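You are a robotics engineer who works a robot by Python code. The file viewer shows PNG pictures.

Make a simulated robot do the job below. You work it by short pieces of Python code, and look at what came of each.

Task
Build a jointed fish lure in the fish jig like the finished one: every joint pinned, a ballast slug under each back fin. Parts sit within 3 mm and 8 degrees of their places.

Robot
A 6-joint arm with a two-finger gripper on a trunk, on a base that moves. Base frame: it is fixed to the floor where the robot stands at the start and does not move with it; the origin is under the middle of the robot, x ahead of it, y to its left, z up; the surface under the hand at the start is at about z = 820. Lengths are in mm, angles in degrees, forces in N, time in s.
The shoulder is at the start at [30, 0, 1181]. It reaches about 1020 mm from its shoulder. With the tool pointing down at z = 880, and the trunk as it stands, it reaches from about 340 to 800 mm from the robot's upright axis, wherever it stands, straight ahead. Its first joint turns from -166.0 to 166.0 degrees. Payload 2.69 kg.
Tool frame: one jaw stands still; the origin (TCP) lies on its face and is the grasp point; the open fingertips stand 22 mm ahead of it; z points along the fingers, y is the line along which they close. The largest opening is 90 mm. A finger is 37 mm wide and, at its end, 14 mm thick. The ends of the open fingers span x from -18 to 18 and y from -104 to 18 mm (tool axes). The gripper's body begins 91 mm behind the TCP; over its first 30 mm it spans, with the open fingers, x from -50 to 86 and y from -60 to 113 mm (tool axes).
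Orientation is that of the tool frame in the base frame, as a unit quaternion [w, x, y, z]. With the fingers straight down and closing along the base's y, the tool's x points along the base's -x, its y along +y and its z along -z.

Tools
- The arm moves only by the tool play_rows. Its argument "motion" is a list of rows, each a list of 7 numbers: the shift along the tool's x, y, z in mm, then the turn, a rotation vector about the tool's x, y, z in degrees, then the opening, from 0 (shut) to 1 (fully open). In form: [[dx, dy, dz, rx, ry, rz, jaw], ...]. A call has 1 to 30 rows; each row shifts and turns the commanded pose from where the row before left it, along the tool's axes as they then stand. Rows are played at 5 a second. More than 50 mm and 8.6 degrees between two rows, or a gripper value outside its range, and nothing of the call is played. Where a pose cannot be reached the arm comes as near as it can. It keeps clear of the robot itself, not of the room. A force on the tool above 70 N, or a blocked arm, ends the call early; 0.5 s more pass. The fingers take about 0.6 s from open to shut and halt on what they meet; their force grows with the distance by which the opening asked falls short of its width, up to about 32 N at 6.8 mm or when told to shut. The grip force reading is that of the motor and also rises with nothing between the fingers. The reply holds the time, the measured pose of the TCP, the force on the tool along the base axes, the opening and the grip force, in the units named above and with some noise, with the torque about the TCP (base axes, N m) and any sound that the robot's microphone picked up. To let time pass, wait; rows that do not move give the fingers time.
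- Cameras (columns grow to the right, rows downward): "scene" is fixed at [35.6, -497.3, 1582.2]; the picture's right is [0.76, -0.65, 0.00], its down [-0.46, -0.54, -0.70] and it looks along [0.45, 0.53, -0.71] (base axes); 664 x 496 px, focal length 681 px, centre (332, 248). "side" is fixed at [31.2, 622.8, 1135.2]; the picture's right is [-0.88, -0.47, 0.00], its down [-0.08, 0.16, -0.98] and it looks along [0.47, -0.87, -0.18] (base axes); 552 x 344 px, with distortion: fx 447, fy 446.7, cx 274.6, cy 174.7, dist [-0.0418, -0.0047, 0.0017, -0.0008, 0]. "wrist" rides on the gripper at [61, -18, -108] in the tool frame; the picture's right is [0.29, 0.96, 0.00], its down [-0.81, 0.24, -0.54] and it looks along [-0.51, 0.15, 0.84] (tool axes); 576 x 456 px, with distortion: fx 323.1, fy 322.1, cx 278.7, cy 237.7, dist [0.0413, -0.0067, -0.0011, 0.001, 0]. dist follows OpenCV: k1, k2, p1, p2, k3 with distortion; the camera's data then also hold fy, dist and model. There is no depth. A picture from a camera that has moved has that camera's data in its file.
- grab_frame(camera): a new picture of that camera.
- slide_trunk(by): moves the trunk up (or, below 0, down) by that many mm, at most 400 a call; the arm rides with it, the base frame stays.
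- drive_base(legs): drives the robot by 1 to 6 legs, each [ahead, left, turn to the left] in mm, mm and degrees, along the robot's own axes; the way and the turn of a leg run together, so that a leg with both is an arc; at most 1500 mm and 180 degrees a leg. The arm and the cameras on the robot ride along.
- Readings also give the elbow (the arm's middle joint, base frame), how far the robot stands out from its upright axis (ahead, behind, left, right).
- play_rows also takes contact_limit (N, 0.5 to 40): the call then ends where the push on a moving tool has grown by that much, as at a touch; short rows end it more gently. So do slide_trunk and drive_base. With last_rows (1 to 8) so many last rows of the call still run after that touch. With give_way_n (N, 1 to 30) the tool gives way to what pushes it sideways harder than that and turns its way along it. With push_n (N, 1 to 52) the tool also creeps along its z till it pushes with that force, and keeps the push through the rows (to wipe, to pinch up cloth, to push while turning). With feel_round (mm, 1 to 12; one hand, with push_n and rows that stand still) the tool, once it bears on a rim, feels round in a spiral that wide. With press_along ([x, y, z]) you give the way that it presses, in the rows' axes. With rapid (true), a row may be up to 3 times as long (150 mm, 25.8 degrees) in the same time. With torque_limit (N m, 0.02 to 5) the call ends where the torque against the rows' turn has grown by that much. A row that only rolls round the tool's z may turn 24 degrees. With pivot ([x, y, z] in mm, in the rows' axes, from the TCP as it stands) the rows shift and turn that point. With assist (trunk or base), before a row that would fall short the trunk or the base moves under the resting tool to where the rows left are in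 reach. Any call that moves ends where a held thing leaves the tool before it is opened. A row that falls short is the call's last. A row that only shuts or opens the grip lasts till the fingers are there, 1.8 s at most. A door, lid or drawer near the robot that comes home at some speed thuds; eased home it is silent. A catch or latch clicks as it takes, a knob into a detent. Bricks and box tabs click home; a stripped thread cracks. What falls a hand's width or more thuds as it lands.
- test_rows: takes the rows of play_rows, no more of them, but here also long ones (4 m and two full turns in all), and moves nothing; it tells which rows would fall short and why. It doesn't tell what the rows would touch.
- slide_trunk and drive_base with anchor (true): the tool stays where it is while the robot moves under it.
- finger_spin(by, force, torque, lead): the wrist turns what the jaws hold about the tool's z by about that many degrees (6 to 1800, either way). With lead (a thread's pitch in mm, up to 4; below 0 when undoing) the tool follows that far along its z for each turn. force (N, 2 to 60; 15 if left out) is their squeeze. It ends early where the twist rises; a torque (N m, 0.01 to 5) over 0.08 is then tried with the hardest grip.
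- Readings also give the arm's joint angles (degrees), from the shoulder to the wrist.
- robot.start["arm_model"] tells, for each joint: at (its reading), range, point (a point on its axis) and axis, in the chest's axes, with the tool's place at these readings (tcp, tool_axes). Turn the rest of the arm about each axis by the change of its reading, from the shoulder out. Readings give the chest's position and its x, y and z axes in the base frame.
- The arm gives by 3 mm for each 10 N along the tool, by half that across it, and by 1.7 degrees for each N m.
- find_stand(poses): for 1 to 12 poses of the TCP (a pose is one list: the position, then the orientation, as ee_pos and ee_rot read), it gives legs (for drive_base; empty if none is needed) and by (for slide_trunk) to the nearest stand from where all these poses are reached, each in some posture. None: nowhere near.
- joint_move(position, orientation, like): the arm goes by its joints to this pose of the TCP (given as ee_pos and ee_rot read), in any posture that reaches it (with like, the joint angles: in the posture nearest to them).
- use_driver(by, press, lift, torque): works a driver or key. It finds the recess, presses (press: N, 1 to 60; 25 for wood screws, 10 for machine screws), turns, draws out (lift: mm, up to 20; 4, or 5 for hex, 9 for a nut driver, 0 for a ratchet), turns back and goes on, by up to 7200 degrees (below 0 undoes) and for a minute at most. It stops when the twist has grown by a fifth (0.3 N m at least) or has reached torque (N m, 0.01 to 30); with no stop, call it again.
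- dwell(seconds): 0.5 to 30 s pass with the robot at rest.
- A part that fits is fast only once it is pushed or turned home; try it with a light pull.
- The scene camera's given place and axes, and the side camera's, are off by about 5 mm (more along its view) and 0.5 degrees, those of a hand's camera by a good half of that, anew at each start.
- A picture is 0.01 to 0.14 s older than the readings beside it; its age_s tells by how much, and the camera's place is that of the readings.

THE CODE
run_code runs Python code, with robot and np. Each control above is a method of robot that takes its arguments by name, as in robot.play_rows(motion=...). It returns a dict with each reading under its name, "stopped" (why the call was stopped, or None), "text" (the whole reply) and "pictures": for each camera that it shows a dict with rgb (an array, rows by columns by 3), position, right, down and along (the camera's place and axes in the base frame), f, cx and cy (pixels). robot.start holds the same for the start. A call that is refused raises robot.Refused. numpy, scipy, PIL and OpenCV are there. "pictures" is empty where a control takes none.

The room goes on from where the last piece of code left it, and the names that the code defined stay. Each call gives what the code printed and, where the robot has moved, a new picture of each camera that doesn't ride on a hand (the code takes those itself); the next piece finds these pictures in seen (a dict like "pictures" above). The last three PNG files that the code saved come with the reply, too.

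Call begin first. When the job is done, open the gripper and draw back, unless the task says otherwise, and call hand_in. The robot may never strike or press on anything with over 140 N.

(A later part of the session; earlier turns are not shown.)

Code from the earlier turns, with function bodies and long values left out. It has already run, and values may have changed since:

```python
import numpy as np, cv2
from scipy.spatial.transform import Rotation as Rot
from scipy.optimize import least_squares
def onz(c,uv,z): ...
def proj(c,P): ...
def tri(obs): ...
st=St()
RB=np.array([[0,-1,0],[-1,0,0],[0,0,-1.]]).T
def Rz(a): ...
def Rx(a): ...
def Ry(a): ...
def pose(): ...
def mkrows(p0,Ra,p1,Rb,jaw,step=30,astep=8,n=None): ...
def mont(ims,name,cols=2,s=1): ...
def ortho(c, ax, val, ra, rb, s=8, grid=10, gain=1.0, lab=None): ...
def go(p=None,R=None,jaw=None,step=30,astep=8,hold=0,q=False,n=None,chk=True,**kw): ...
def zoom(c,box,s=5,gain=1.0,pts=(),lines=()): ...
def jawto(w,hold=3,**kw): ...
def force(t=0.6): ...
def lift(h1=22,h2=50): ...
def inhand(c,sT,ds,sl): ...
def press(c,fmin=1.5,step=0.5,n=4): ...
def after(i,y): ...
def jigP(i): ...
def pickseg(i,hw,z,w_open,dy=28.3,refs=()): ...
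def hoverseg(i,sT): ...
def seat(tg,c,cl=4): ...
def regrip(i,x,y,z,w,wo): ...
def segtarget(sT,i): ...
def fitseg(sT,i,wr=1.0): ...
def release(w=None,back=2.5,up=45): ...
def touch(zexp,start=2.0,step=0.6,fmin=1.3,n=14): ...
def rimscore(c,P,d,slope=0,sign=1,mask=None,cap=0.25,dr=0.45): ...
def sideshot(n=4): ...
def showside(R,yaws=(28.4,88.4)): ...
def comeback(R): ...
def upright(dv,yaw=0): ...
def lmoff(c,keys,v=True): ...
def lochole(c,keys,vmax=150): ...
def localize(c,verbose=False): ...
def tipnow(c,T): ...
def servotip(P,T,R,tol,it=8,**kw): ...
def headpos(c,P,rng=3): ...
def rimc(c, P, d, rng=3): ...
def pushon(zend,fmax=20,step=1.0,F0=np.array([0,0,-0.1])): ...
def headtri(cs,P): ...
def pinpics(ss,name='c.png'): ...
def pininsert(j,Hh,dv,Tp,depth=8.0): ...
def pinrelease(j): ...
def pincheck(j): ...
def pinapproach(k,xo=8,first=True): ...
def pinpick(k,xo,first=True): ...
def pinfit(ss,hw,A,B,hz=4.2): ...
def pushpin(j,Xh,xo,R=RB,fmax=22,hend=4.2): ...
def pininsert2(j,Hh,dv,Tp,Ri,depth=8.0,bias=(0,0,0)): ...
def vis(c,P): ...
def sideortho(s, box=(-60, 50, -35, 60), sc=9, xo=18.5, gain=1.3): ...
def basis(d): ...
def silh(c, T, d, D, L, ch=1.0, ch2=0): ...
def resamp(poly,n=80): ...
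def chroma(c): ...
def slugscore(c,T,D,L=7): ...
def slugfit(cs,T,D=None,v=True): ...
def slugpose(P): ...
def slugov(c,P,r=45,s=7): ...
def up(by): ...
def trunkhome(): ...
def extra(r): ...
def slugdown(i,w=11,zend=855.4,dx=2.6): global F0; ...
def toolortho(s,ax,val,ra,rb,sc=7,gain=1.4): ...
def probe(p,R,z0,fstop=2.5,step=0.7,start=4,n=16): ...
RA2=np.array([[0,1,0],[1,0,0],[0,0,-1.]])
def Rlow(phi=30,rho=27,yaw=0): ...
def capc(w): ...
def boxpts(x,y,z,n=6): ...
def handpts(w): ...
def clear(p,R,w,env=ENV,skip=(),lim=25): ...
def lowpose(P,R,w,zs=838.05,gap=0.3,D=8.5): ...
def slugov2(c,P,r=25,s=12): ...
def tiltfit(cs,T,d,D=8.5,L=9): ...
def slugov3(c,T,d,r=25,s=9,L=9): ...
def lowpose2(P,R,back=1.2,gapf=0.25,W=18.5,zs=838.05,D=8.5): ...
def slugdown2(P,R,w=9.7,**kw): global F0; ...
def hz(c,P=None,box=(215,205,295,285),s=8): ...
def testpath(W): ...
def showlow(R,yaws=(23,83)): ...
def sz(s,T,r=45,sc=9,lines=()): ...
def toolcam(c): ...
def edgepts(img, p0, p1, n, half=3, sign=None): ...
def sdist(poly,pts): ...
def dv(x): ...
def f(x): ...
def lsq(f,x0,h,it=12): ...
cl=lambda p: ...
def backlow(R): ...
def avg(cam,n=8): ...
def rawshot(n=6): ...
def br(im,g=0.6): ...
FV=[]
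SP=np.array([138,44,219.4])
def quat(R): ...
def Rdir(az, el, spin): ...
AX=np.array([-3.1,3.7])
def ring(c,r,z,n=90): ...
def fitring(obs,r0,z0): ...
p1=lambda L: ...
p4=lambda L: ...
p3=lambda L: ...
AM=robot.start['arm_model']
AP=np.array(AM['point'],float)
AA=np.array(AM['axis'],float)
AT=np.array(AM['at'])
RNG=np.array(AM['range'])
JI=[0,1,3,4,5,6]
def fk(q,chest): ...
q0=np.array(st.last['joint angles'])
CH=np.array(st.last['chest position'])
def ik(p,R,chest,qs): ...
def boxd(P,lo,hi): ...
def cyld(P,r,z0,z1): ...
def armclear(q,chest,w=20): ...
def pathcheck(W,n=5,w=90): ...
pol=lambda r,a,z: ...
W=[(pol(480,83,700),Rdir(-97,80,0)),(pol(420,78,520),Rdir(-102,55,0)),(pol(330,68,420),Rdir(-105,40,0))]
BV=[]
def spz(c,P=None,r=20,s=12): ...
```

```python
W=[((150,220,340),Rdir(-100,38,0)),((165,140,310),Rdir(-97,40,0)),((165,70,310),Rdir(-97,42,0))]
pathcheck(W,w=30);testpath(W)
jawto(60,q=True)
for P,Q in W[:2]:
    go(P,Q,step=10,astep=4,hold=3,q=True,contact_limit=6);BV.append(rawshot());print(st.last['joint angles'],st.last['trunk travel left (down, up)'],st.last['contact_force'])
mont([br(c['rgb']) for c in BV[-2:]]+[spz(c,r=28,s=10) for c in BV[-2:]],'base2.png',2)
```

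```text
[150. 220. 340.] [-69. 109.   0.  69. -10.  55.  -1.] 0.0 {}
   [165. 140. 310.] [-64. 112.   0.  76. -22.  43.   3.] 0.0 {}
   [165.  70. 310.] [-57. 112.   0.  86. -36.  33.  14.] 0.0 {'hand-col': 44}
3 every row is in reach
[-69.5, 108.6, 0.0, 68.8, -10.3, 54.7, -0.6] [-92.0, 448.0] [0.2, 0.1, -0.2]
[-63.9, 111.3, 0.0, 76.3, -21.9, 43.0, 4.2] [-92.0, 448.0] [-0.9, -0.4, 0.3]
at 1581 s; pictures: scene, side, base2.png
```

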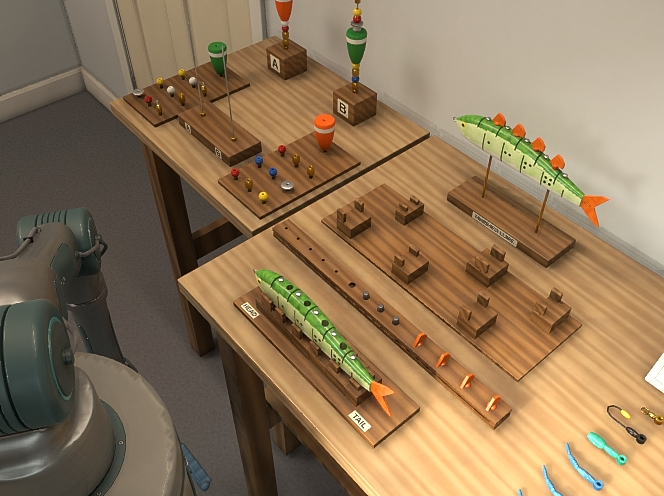

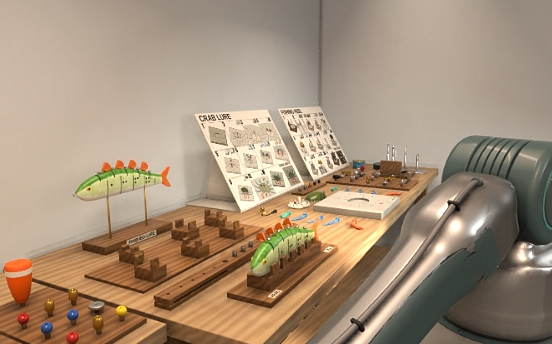

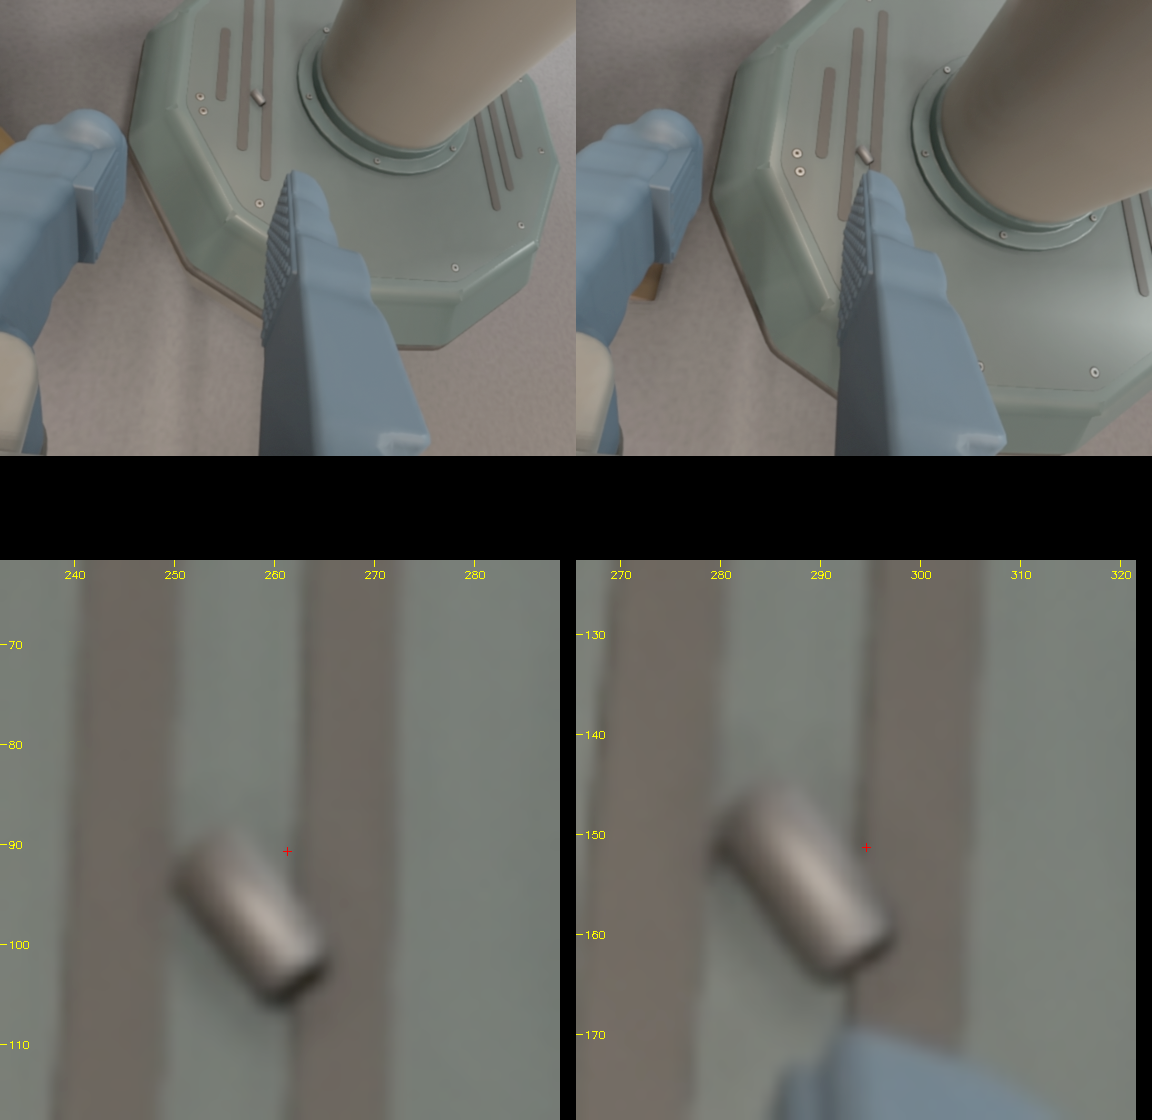

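```python
b2,b3,b4=BV[2:5]
print('slug',tri([(b2,np.array([211.7,70.3])),(b3,np.array([257.6,97.2])),(b4,np.array([288.3,154.8]))]))
def blob(c,uv,r=5):
    # centroid of a small screw (differs from the green paint)
    x,y=int(round(uv[0])),int(round(uv[1]));f=c['rgb'][y-r-2:y+r+3,x-r-2:x+r+3].astype(float);s=(f[...,0]-f[...,1])/f.mean(-1);s=np.clip(s-np.median(s)-0.01,0,None)
    Y,X=np.mgrid[y-r-2:y+r+3,x-r-2:x+r+3];s*=np.hypot(X-uv[0],Y-uv[1])<r;return np.array([(s*X).sum(),(s*Y).sum()])/s.sum()
SCR=[]
for u2,u3,u4 in [((166,73),(200,97),(221,153)),((169.5,85),(203,111),(224,171)),((218,153),(259,203),None),((254,69),(309,97),(349,153)),((310,116),(377,160),(427,234))]:
    ob=[(c,blob(c,u)) for c,u in ((b2,u2),(b3,u3),(b4,u4)) if u];P,e=tri(ob);print(P,e);SCR.append(P)
mont([ortho(c,'z',205,(120,-20),(90,230),s=5,grid=20,gain=1.3) for c in (b3,b4)],'base3.png',2)
```

```text
slug (array([138.5 ,  36.69, 202.45]), [0.7, 0.3, 0.9])
[191.86  42.77 197.52] [0.6, 0.1, 0.8]
[187.74  58.17 197.97] [0.6, 0.2, 0.7]
[133.36 143.65 197.74] [0.2, 0.3]
[ 88.33  27.13 204.83] [0.4, 0.6, 0.4]
[ 21.32  91.19 206.5 ] [0.3, 0.6, 0.4]
at 1581 s; pictures: base3.png
```

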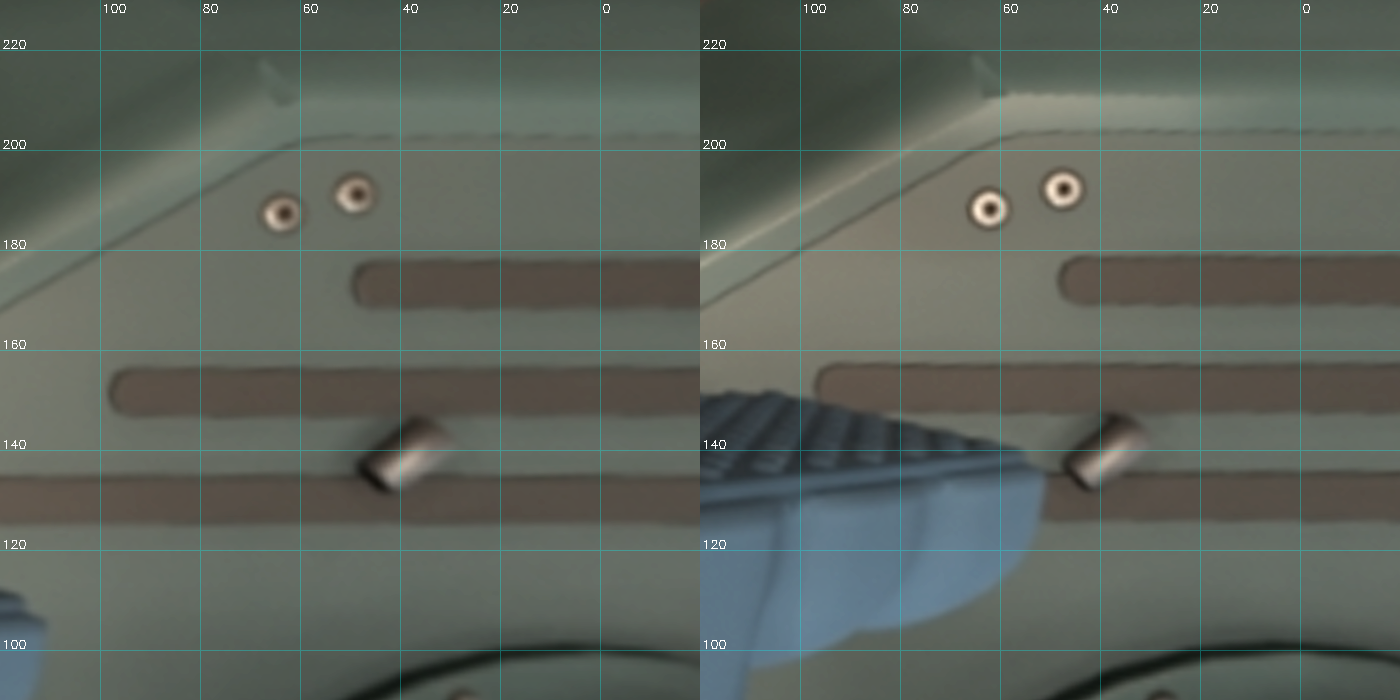

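```python
SP=np.array([138.5,36.7,202.0]);ZB=197.6
for el in (42,55):
    R=Rdir(-105,el,0)
    for h in (70,50,40,32,27,23):
        p=np.array([160,60,ZB+h])
        rows=mkrows(st.cp,st.cR,np.array([160,60,300.]),R,st.jaw,150,30,None)+mkrows(np.array([160,60,300.]),R,p,R,20/90,150,30,None)
        print(el,h,'low',round((p+R@[-18.5,0,22])[2]-ZB,1),robot.test_rows(motion=rows)['text'].replace('\n',' | ')[:420])
```

```text
42 70 low 41.5 every row is in reach
42 50 low 21.5 would fall short: row 2 (row 2: joint 2 at its end (1 is at the shoulder); short by 18.0 mm and 0.0 degrees; the last pose is in reach with the trunk moved by -50.0 mm; with assist the robot looks for a place from which the rows are in reach)
42 40 low 11.5 would fall short: row 2 (row 2: joint 2 at its end (1 is at the shoulder); short by 28.0 mm and 0.0 degrees; the last pose is in reach with the trunk moved by -50.0 mm; with assist the robot looks for a place from which the rows are in reach)
42 32 low 3.5 would fall short: row 2 (row 2: joint 2 at its end (1 is at the shoulder); short by 36.0 mm and 0.0 degrees; no clear posture reaches the last pose from here; it does with the tool turned by [29.0, -8.0, 0.0] degrees about the base axes; with assist the robot looks for a place from which the rows are in reach)
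42 27 low -1.5 would fall short: row 2 (row 2: joint 2 at its end (1 is at the shoulder); short by 40.0 mm and 0.0 degrees; no clear posture reaches the last pose from here; with assist the robot looks for a place from which the rows are in reach)
42 23 low -5.5 would fall short: row 2 (row 2: joint 2 at its end (1 is at the shoulder); short by 44.0 mm and 0.0 degrees; no clear posture reaches the last pose from here; with assist the robot looks for a place from which the rows are in reach)
55 70 low 41.4 every row is in reach
55 50 low 21.4 every row is in reach
55 40 low 11.4 every row is in reach
55 32 low 3.4 would fall short: row 2 (row 2: joint 2 at its end (1 is at the shoulder); short by 7.0 mm and 0.0 degrees; no clear posture reaches the last pose from here; it does with the base -141.0 mm ahead and 141.0 to the left; with assist the robot looks for a place from which the rows are in reach)
55 27 low -1.6 would fall short: row 2 (row 2: joint 2 at its end (1 is at the shoulder); short by 12.0 mm and 0.0 degrees; no clear posture reaches the last pose from here; with assist the robot looks for a place from which the rows are in reach)
55 23 low -5.6 would fall short: row 2 (row 2: joint 2 at its end (1 is at the shoulder); short by 16.0 mm and 0.0 degrees; no clear posture reaches the last pose from here; with assist the robot looks for a place from which the rows are in reach)
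at 1581 s; pictures: scene, side
```

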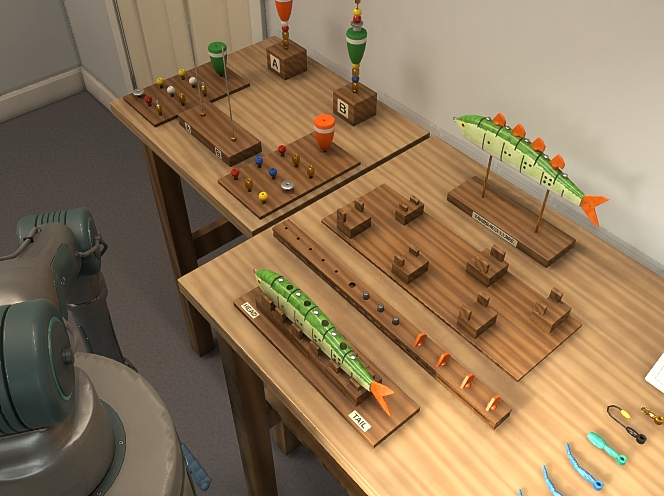

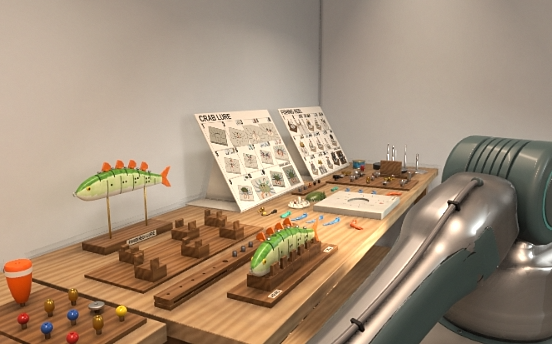

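```python
go([165,170,385],step=15,q=True,contact_limit=6)
r=robot.slide_trunk(by=-65.,contact_limit=6);st.last=r;st.cp[2]-=65;print(r['stopped'],r['ee_pos'],r['joint angles'],r['trunk travel left (down, up)'])
for el in (42,55):
    R=Rdir(-105,el,0);h0=-(R@[-18.5,0,22])[2]
    for low in (12,9,7,5,3,1,-1,-4):
        p=np.array([160,60,ZB+h0+low])
        rows=mkrows(st.cp,st.cR,np.array([160,60,300.]),R,st.jaw,150,30,None)+mkrows(np.array([160,60,300.]),R,p,R,20/90,150,30,None)
        print(el,'low',low,robot.test_rows(motion=rows)['text'].replace('\n',' | ')[:230])
```

```text
None [163.7, 168.4, 319.1] [-65.9, 100.3, 0.0, 87.4, -19.7, 42.8, 3.9] [-27.0, 513.0]
42 low 12 every row is in reach
42 low 9 every row is in reach
42 low 7 every row is in reach
42 low 5 every row is in reach
42 low 3 every row is in reach
42 low 1 would fall short: row 2 (row 2: the arm would meet the robot's body; short by 3.0 mm and 0.0 degrees; no clear posture reaches the last pose from here; it does with the base -141.0 mm ahead and 141.0 to the left; with assist the r
42 low -1 would fall short: row 2 (row 2: the arm would meet the robot's body; short by 6.0 mm and 0.0 degrees; no clear posture reaches the last pose from here; it does with the base -141.0 mm ahead and 141.0 to the left; with assist the r
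42 low -4 would fall short: row 2 (row 2: the arm would meet the robot's body; short by 8.0 mm and 0.0 degrees; no clear posture reaches the last pose from here; it does with the base -141.0 mm ahead and 141.0 to the left; with assist the r
55 low 12 every row is in reach
55 low 9 every row is in reach
55 low 7 every row is in reach
55 low 5 every row is in reach
55 low 3 every row is in reach
55 low 1 would fall short: row 2 (row 2: the arm would meet the robot's body; short by 5.0 mm and 0.0 degrees; no clear posture reaches the last pose from here; it does with the base -141.0 mm ahead and 141.0 to the left; with assist the r
55 low -1 would fall short: row 2 (row 2: the arm would meet the robot's body; short by 6.0 mm and 0.0 degrees; no clear posture reaches the last pose from here; it does with the base -141.0 mm ahead and 141.0 to the left; with assist the r
55 low -4 would fall short: row 2 (row 2: the arm would meet the robot's body; short by 10.0 mm and 0.0 degrees; no clear posture reaches the last pose from here; it does with the base -141.0 mm ahead and 141.0 to the left; with assist the
at 1590 s; pictures: scene, side
```

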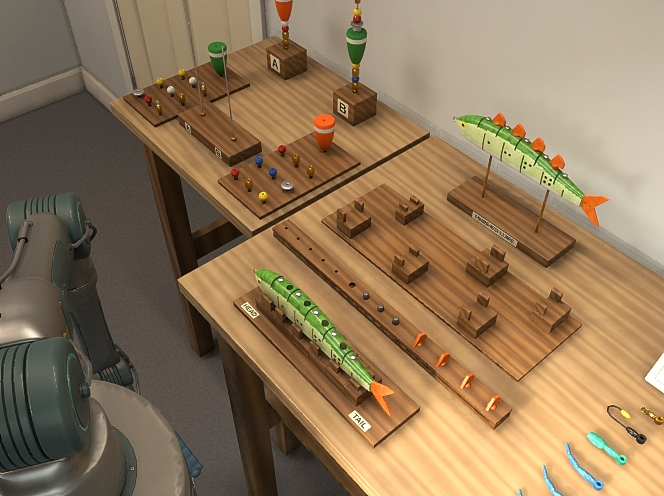

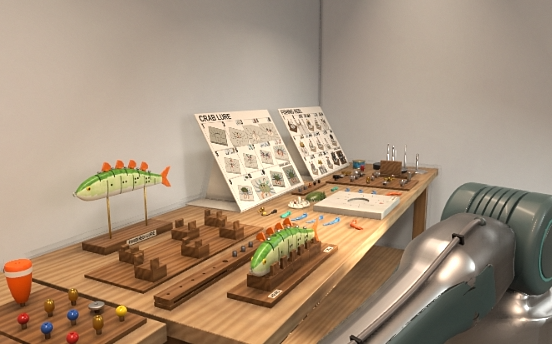

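```python
jawto(45,q=True);go([185,120,310],Rdir(-97,42,0),step=10,astep=4,hold=3,q=True,contact_limit=6)
ref=rawshot();u0=proj(ref,SP)[0];print(u0)
def turn(a):
    r=robot.drive_base(legs=[[0,0,float(a)]],contact_limit=10);st.last=r;print(r['stopped'],r['robot x, y, heading'],r['time_s'],extra(r));force(0.8);st.cp,st.cR=pose();return rawshot()
c=turn(5)
bx=tuple(np.r_[u0-[50,30],u0+[30,30]].astype(int))
mont([zoom(ref,bx,9,1.5),zoom(c,bx,9,1.5)],'turn1.png',2)
```

```text
[311.25 172.34]
None [2.2, -0.3, 4.9] 1595.3 []
at 1596 s; pictures: scene, side, turn1.png
```

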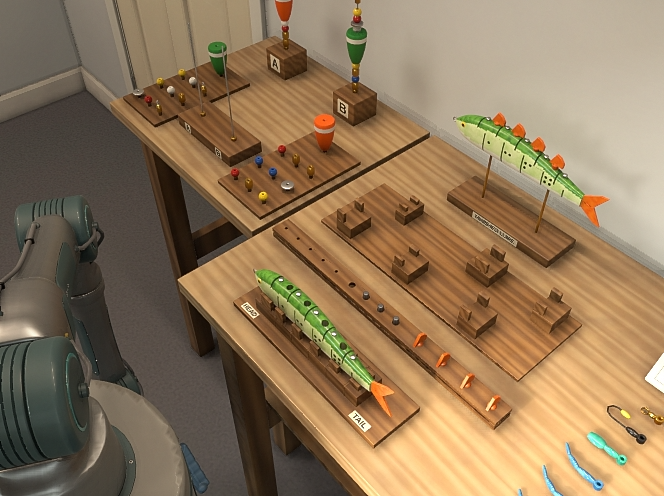

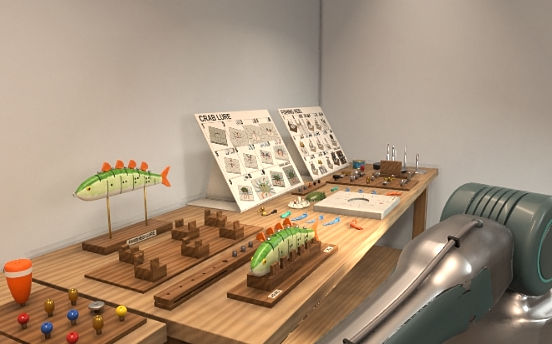

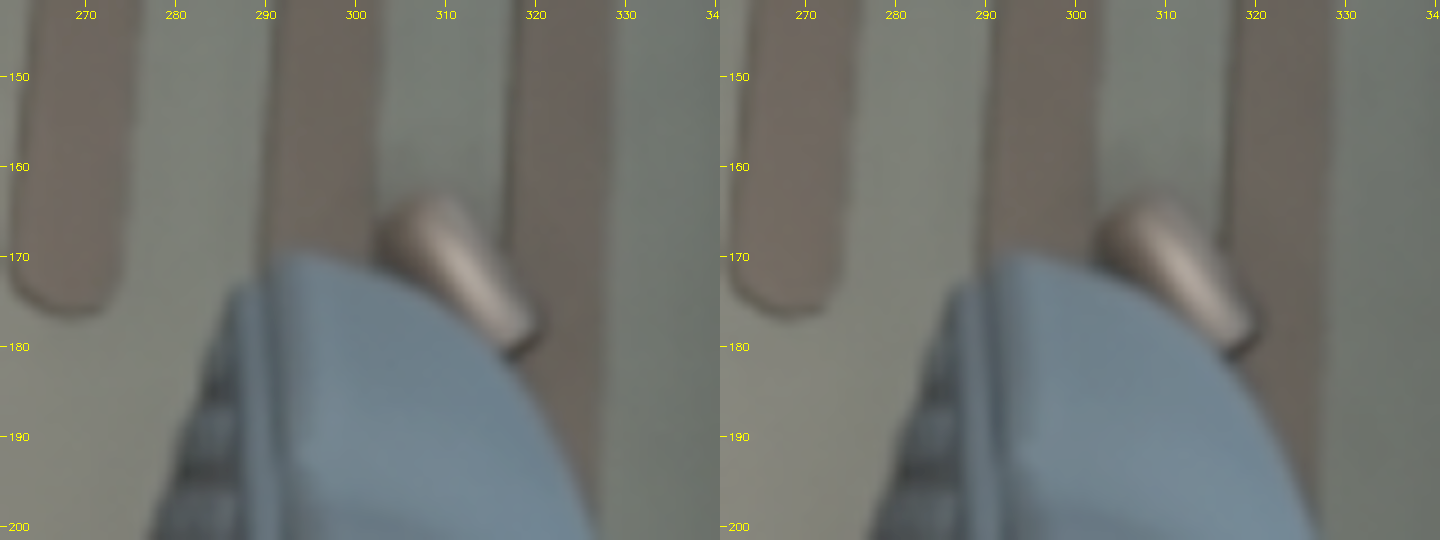

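```python
cs=[]
def moved(a,b,bx):
    A=a['rgb'][bx[1]:bx[3],bx[0]:bx[2]].astype(float).mean(-1);B=b['rgb'][bx[1]:bx[3],bx[0]:bx[2]].astype(float).mean(-1);return np.abs(A/A.mean()-B/B.mean()).max()
prev=c
for a in (10,15,20):
    c=turn(a);cs.append(c);m=moved(prev,c,(300,160,324,183));print('change',round(m,2));prev=c
    if m>0.3: break
mont([zoom(c,bx,7,1.5) for c in cs],'turn2.png',3)
```

```text
None [1.6, 0.9, 15.1] 1598.0 []
change 0.12
None [0.3, -1.4, 29.8] 1601.4 []
change 0.55
at 1602 s; pictures: scene, side, turn2.png
```

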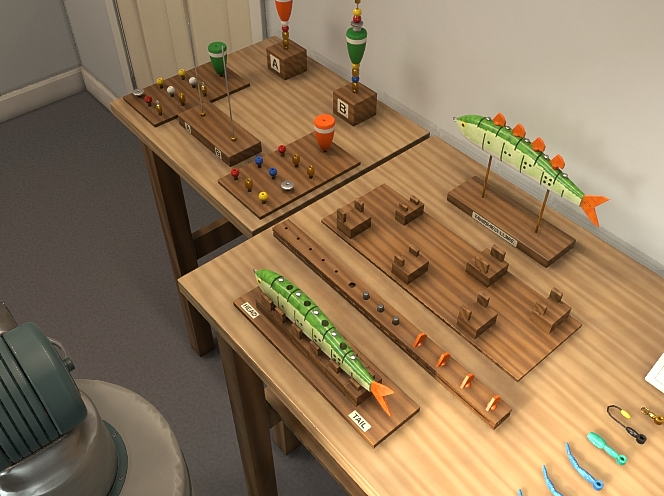

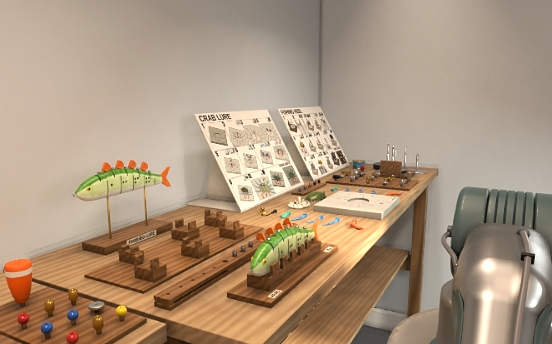

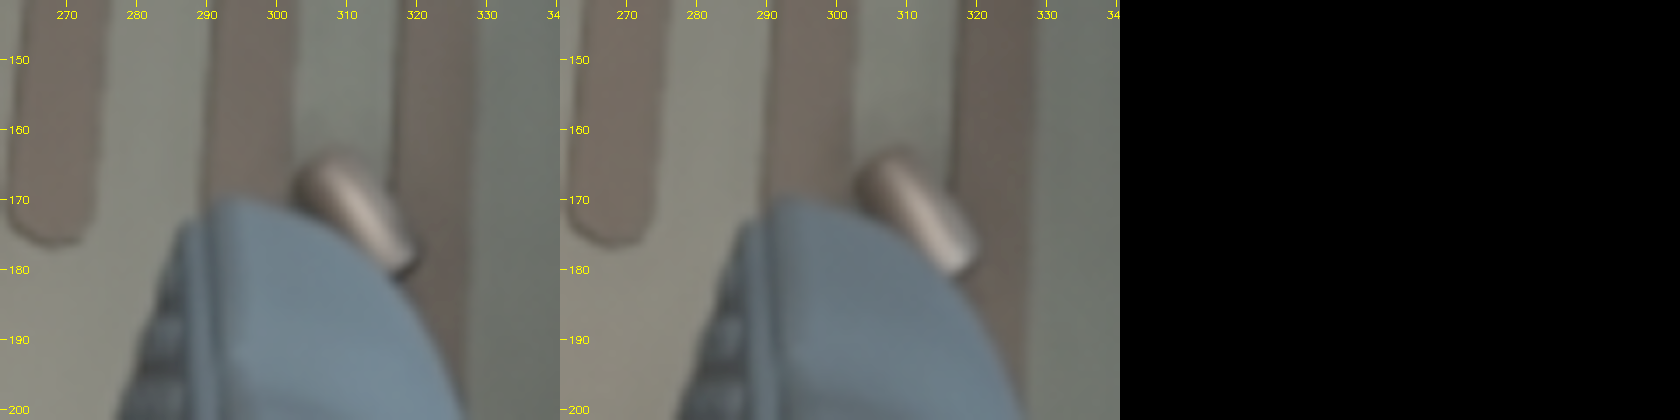

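```python
print('cabinet',onz(FV[0],np.array([205/1.7,500/1.7]),0),onz(FV[0],np.array([375/1.7,532/1.7]),0))
c=turn(25);im1=zoom(c,bx,7,1.5)
bxy=st.last['robot x, y, heading'];AX0=np.array([-3.1,3.7]);AX=np.array(bxy[:2]);hd=bxy[2]-0.2
def rb(P): P=np.array(P,float);return np.r_[AX,0]+Rz(hd)@(P-np.r_[AX0,0])
SP=rb([138.5,36.7,202]);SCR2=[rb(P) for P in SCR];az=-147+hd;print(SP,az)
fw=np.array([np.cos(np.radians(az)),np.sin(np.radians(az)),0]);sd=Rz(-90)@fw
def Rg(el,rho,az): 
    f=np.array([np.cos(np.radians(az)),np.sin(np.radians(az)),0]);return Rot.from_rotvec(-f*np.radians(rho)).as_matrix()@Rdir(az,el,0)
R=Rg(45,12,az);print(R.T@[0,0,-1])
W=[(SP-fw*50+sd*18+[0,0,105],Rg(42,0,az)),(SP-fw*45+sd*18+[0,0,70],Rg(45,12,az)),(SP+sd*12+[0,0,55],Rg(45,12,az))]
pathcheck(W+[(SP+sd*8+[0,0,25],R)],w=30);testpath(W)
mont([im1],'turn3.png',1)
```

```text
cabinet [-1063.32   885.19     0.  ] [-1057.79   427.13     0.  ]
None [2.8, 0.3, 55.3] 1606.2 []
[ 56.75 135.31 202.  ] -91.9
[-0.69 -0.21  0.69]
   [ 40. 186. 307.] [-87. 101.   0.  89.  -1.  37.   0.] 0.0 {}
   [ 40. 181. 272.] [-81. 106.   0.  85.   6.  36. -19.] 0.0 {}
   [ 45. 136. 257.] [-79. 109.   0.  87.   4.  30. -19.] 0.0 {}
   [ 49. 136. 227.] [-79. 113.   0.  81.   3.  32. -18.] 0.0 {'hand-base': 31}
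4 every row is in reach
at 1607 s; pictures: scene, side, turn3.png
```

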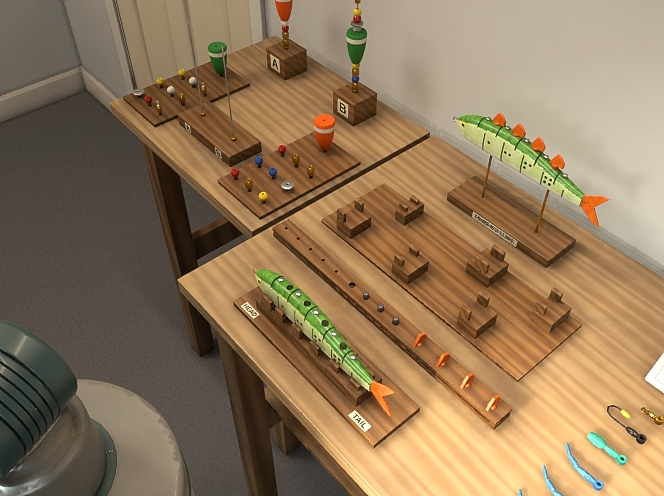

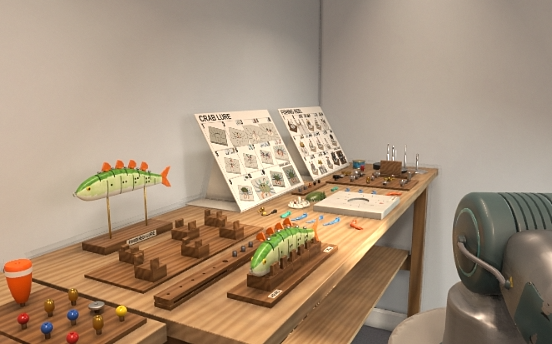

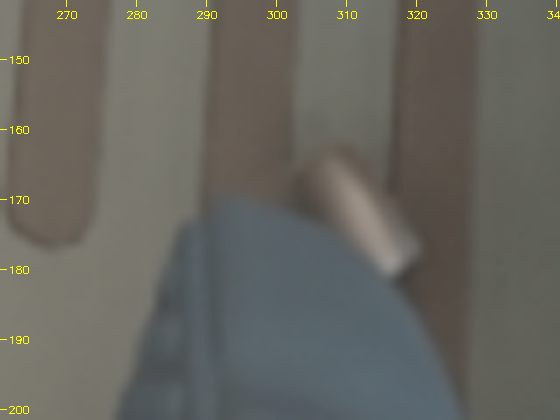

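```python
BW=[]
for P,Q in W:
    go(P,Q,step=10,astep=4,hold=3,q=True,contact_limit=6);BW.append(rawshot())
jawto(20,q=True);BW.append(rawshot())
def lowest(p,R,lo=-6,hi=14,w=20):
    # commanded TCP height (about ZB) that test_rows still accepts
    h0=max(-(R@[-18.5,0,22])[2],-(R@(capc(w)+[-11.5,0,0]))[2]+7)
    def ok(d):
        a=np.array([p[0],p[1],ZB+h0+25]);b=np.array([p[0],p[1],ZB+h0+d])
        rows=mkrows(st.cp,st.cR,a,R,w/90,150,30,None)+mkrows(a,R,b,R,w/90,150,30,None)
        return 'every row' in robot.test_rows(motion=rows)['text']
    for i in range(7):
        m=(lo+hi)/2
        if ok(m): hi=m
        else: lo=m
    z=h0+hi;return z,z+(R@[-18.5,0,22])[2],z+(R@(capc(15.5)+[-11.5,0,0]))[2]
for el in (35,50):
    for rho in (0,8,12,16,20,25):
        print(el,rho,'tcp h, corner h, sphere centre h',np.round(lowest(SP+sd*8,Rg(el,rho,az)),1))
mont([br(c['rgb']) for c in BW],'base4.png',2,s=1.5)
```

```text
35 0 tcp h, corner h, sphere centre h [29.6  1.8 16.3]
35 8 tcp h, corner h, sphere centre h [29.3  1.8 13.1]
35 12 tcp h, corner h, sphere centre h [29.9  2.8 12.3]
35 16 tcp h, corner h, sphere centre h [32.3  5.6 13.4]
35 20 tcp h, corner h, sphere centre h [34.6  8.5 14.5]
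35 25 tcp h, corner h, sphere centre h [37.3 12.2 15.9]
50 0 tcp h, corner h, sphere centre h [30.7  2.  18.2]
50 8 tcp h, corner h, sphere centre h [29.8  1.3 14.3]
50 12 tcp h, corner h, sphere centre h [29.6  1.5 12.7]
50 16 tcp h, corner h, sphere centre h [31.3  3.7 13.1]
50 20 tcp h, corner h, sphere centre h [34.2  7.2 14.8]
50 25 tcp h, corner h, sphere centre h [36.8 10.8 16.1]
at 1616 s; pictures: scene, side, base4.png
```

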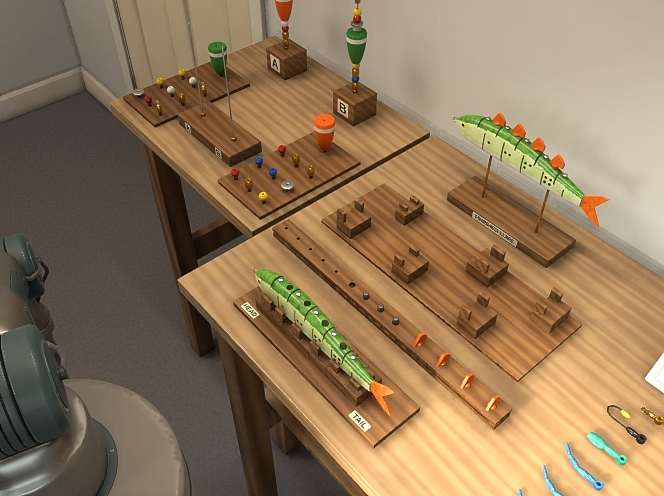

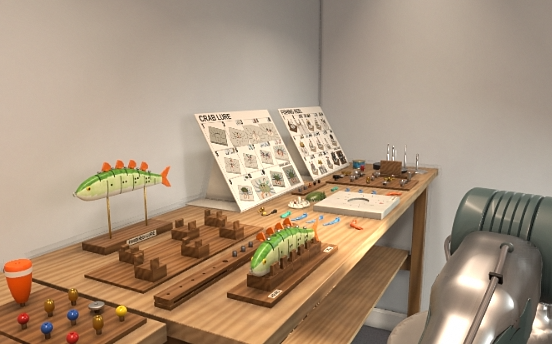

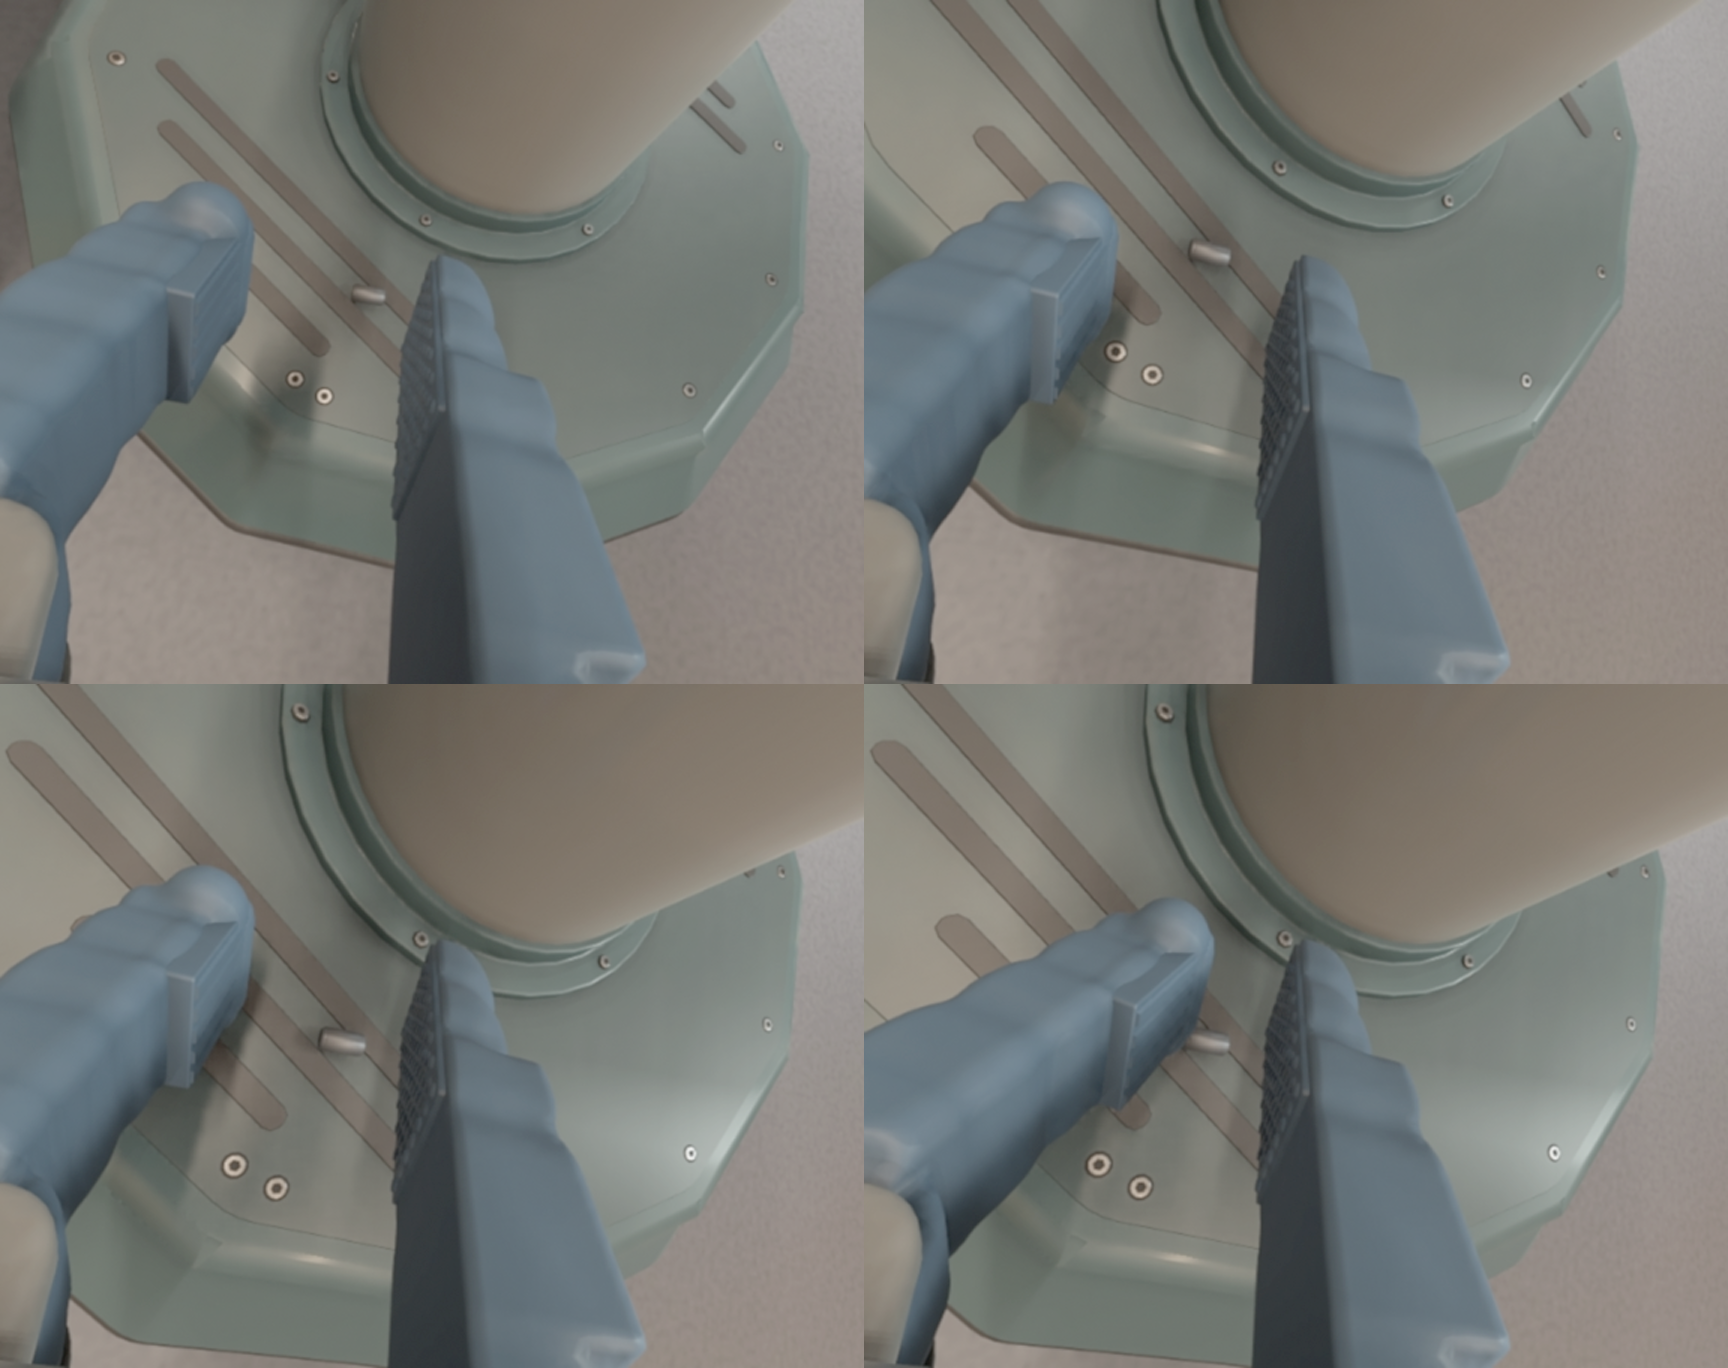

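```python
def chestT():
    return np.array(st.last['chest position']),np.array(st.last['chest axes']).T
def fk(q,chest):
    Rc=chestT()[1];R=np.eye(3);t=np.zeros(3);pts=[]
    for i in JI:
        pts.append(R@AP[i]+t);a=AA[i]/np.linalg.norm(AA[i]);Q=Rot.from_rotvec(a*np.radians(q[i]-AT[i])).as_matrix()
        t=t+R@(AP[i]-Q@AP[i]);R=R@Q
    return Rc@(R@np.array(AM['tcp'])+t)+chest,Rc@R@np.array(AM['tool_axes']).T,np.array(pts)@Rc.T+chest
q0=np.array(st.last['joint angles']);CH=chestT()[0];print(fk(q0,CH)[0],st.last['ee_pos'],CH,q0)
def Rv(pit=4,rho=17,ax=-2): return Rz(ax)@Ry(-rho)@Rx(-pit)@RA2
for dz in (0,30,60):
  for pit in (0,5,10):
    R=Rv(pit);p=np.array([SP[0]+13,SP[1]+2,ZB+24])
    for qs in ([-45,112,0,105,150,40,0],[-45,112,0,105,-150,40,0],[-45,112,0,105,-30,-40,-150],[-45,112,0,105,30,-40,150]):
        q,e=ik(p,R,CH+[0,0,dz],qs)
        if e<3: print(dz,pit,q.round(0),round(e,1),armclear(q,CH+[0,0,dz]))
```

```text
[ 43.42 134.61 258.04] [44.1, 136.6, 256.7] [  1.3   2.2 959.6] [-21.2 109.2   0.   89.8   0.3  27.3 -17.2]
0 0 [ -43.  116.    0.  108. -155.   43.   -8.] 0.0 {'fore-drum': -22, 'fore-col': 4, 'wrist-drum': 25, 'wrist-col': -2, 'hand-col': 12}
0 0 [-43. 116.   0. 108.  25. -43. 172.] 0.5 {'fore-drum': -21, 'fore-col': 4, 'wrist-drum': 25, 'wrist-col': -2, 'hand-col': 13}
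0 5 [ -42.  114.    0.  107. -153.   37.  -12.] 0.0 {'fore-drum': -11, 'fore-col': 25, 'wrist-drum': 26, 'wrist-col': 18, 'hand-col': 21}
0 5 [-42. 114.   0. 107.  27. -37. 168.] 0.0 {'fore-drum': -11, 'fore-col': 25, 'wrist-drum': 26, 'wrist-col': 18, 'hand-col': 21}
0 10 [ -40.  113.    0.  105. -148.   30.  -18.] 0.0 {'fore-drum': 2, 'wrist-drum': 29, 'wrist-col': 38, 'hand-col': 29}
0 10 [-40. 113.   0. 105.  32. -30. 162.] 0.0 {'fore-drum': 2, 'wrist-drum': 29, 'wrist-col': 38, 'hand-col': 29}
30 5 [ -42.  118.    0.  101. -151.   34.  -14.] 0.0 {'fore-drum': 0, 'fore-col': 25, 'wrist-col': 18, 'hand-col': 21}
30 5 [-42. 118.   0. 101.  29. -34. 166.] 0.0 {'fore-drum': 0, 'fore-col': 25, 'wrist-col': 18, 'hand-col': 21}
30 10 [ -40.  117.    0.   99. -146.   28.  -21.] 0.0 {'fore-drum': 14, 'wrist-col': 38, 'hand-col': 29}
30 10 [-40. 117.   0.  99.  34. -28. 159.] 0.0 {'fore-drum': 14, 'wrist-col': 38, 'hand-col': 29}
at 1616 s; pictures: none, as the robot has not moved
```

```python
for pit in (0,3,6,10,14):
    R=Rv(pit);h0=-(R@[18.5,0,22])[2];p=np.array([SP[0]+13,SP[1]+2,ZB+h0+4])
    r=robot.find_stand(poses=[list(map(float,p))+list(map(float,quat(R)))]);print(pit,r['text'].replace('\n',' | '))
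def simpath(W,q=None,ch=None,n=6,p=None,R=None):
    p=st.cp.copy() if p is None else p;R=st.cR.copy() if R is None else R;q=np.array(st.last['joint angles']) if q is None else q;ch=chestT()[0] if ch is None else ch
    for P,Q in W:
        P=np.array(P,float);rv=Rot.from_matrix(Q@R.T).as_rotvec();worst={};mq5=99;me=0;dq=0
        for a in np.linspace(0,1,n+1)[1:]:
            q1,e=ik(p+(P-p)*a,Rot.from_rotvec(rv*a).as_matrix()@R,ch,q);dq=max(dq,np.abs(q1-q).max());q=q1;mq5=min(mq5,abs(q[5]));me=max(me,e)
            for k,v in armclear(q,ch,20).items(): worst[k]=min(worst.get(k,99),v)
        print('  ',P.round(0),q.round(0),'e',round(me,1),'min q5',round(mq5),'dq',round(dq),{k:v for k,v in worst.items() if v<30});p,R=P,Q
    return q
A0=np.array([45,300,400.])
WP=[(A0,Rg(45,12,az)),(A0,Rg(45,0,az)@Rz(80)),(A0,Rg(45,0,az)@Rz(155)),(A0+[10,-20,-20],Rv(40,25)),(A0+[20,-50,-60],Rv(15,25)),((68,180,280),Rv(8,20)),((70,137,250),Rv(6,17)),((70,137,224),Rv(6,17))]
simpath(WP,ch=CH+[0,0,20])
WP=[(A0,Rg(45,12,az)),(A0,Rg(45,0,az)@Rz(-80)),(A0,Rg(45,0,az)@Rz(-150)),(A0+[10,-20,-20],Rv(40,25)),(A0+[20,-50,-60],Rv(15,25)),((68,180,280),Rv(8,20)),((70,137,250),Rv(6,17)),((70,137,224),Rv(6,17))]
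simpath(WP,ch=CH+[0,0,20])
```

```text
0 legs: [[-150.0, 0.0, 0.0]] | by: 0.0
3 legs: [[-150.0, 0.0, 0.0]] | by: 0.0
6 legs: [[-150.0, 0.0, 0.0]] | by: 0.0
10 legs: [[-150.0, 0.0, 0.0]] | by: 0.0
14 legs: [[-150.0, 0.0, 0.0]] | by: 0.0
   [ 45. 300. 400.] [-26.  90.   0.  89.   5.  47. -17.] e 0.0 min q5 31 dq 4 {}
   [ 45. 300. 400.] [-31.  90.   0.  90.  -2.  45.  80.] e 0.0 min q5 43 dq 16 {}
   [ 45. 300. 400.] [-31.  90.   0.  90.  -2.  45. 155.] e 0.0 min q5 45 dq 13 {}
   [ 55. 280. 380.] [-27.  88.   0. 102.   5.  24. 172.] e 97.2 min q5 24 dq 10 {}
   [ 65. 250. 340.] [-44.  94.   0. 108.  85. -21. 113.] e 80.2 min q5 8 dq 133 {}
   [ 68. 180. 280.] [-43. 106.   0. 109.  39. -29. 159.] e 0.0 min q5 21 dq 10 {'wrist-drum': 9, 'fore-drum': 12}
   [ 70. 137. 250.] [-41. 113.   0. 108.  28. -36. 167.] e 0.0 min q5 30 dq 2 {'fore-drum': -13, 'wrist-drum': 7, 'wrist-col': 21, 'hand-col': 23, 'fore-col': 28}
   [ 70. 137. 224.] [-41. 116.   0. 103.  29. -34. 166.] e 0.0 min q5 34 dq 1 {'fore-drum': -11, 'fore-col': 28, 'wrist-drum': 22, 'wrist-col': 21, 'hand-col': 23}
   [ 45. 300. 400.] [-26.  90.   0.  89.   5.  47. -17.] e 0.0 min q5 31 dq 4 {}
   [ 45. 300. 400.] [-31.  90.   0.  90.  -2.  45. -80.] e 0.0 min q5 45 dq 11 {}
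   [ 45. 300. 400.] [ -31.   90.    0.   90.   -2.   45. -150.] e 0.0 min q5 45 dq 12 {}
   [ 55. 280. 380.] [ -40.   93.    0.   92.  -22.   42. -142.] e 0.0 min q5 42 dq 3 {}
   [ 65. 250. 340.] [-44.  94.   0. 108. -95.  21. -67.] e 0.0 min q5 20 dq 20 {}
   [ 68. 180. 280.] [ -43.  106.    0.  109. -141.   29.  -21.] e 0.0 min q5 21 dq 10 {'wrist-drum': 9, 'fore-drum': 12}
   [ 70. 137. 250.] [ -41.  113.    0.  108. -152.   36.  -13.] e 0.0 min q5 30 dq 2 {'fore-drum': -13, 'wrist-drum': 7, 'wrist-col': 21, 'hand-col': 23, 'fore-col': 28}
   [ 70. 137. 224.] [ -41.  116.    0.  103. -151.   34.  -14.] e 0.0 min q5 34 dq 1 {'fore-drum': -11, 'fore-col': 28, 'wrist-drum': 22, 'wrist-col': 21, 'hand-col': 23}
at 1616 s; pictures: scene, side
```

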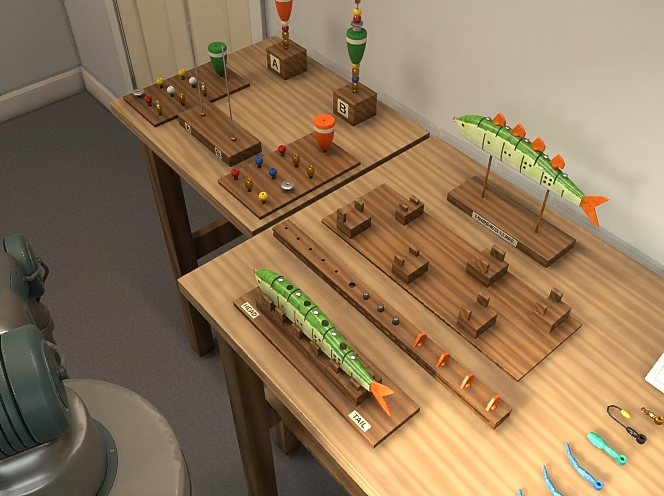

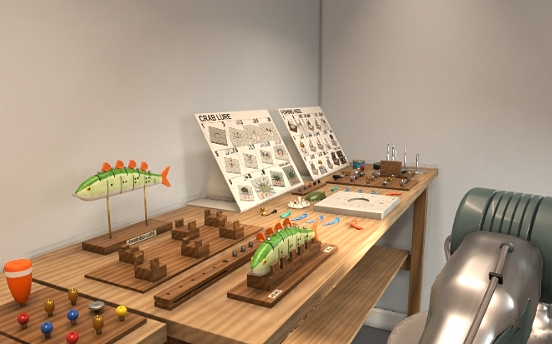

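```python
def trows(W,w=17.5):
    p,R=st.cp,st.cR;rows=[]
    for q,Q in W:
        q=np.array(q,float);rows+=mkrows(p,R,q,Q,w/90,300,45,None);p,R=q,Q
    return len(rows),robot.test_rows(motion=rows)['text'].replace('\n',' | ')[:260]
for pit in (6,12,18,25):
    for z in (250,232):
        print(pit,z,trows(WP[:5]+[((68,180,280),Rv(pit+2,20)),((70,137,z),Rv(pit,17))]))
```

```text
6 250 (9, "would fall short: row 9 (row 9: the arm would meet the robot's body; short by 39.0 mm and 3.0 degrees; the last pose is in reach with the trunk moved by 50.0 mm; with assist the robot looks for a place from which the rows are in reach)")
6 232 (9, "would fall short: row 9 (row 9: the arm would meet the robot's body; short by 36.0 mm and 2.0 degrees; no clear posture reaches the last pose from here; it does with the base -71.0 mm ahead and 71.0 to the left; it does with the tool turned by [-14.0, 1.0, -4.")
12 250 (9, 'every row is in reach')
12 232 (9, 'every row is in reach')
18 250 (9, 'every row is in reach')
18 232 (9, 'every row is in reach')
25 250 (9, 'every row is in reach')
25 232 (9, 'every row is in reach')
at 1616 s; pictures: scene, side
```

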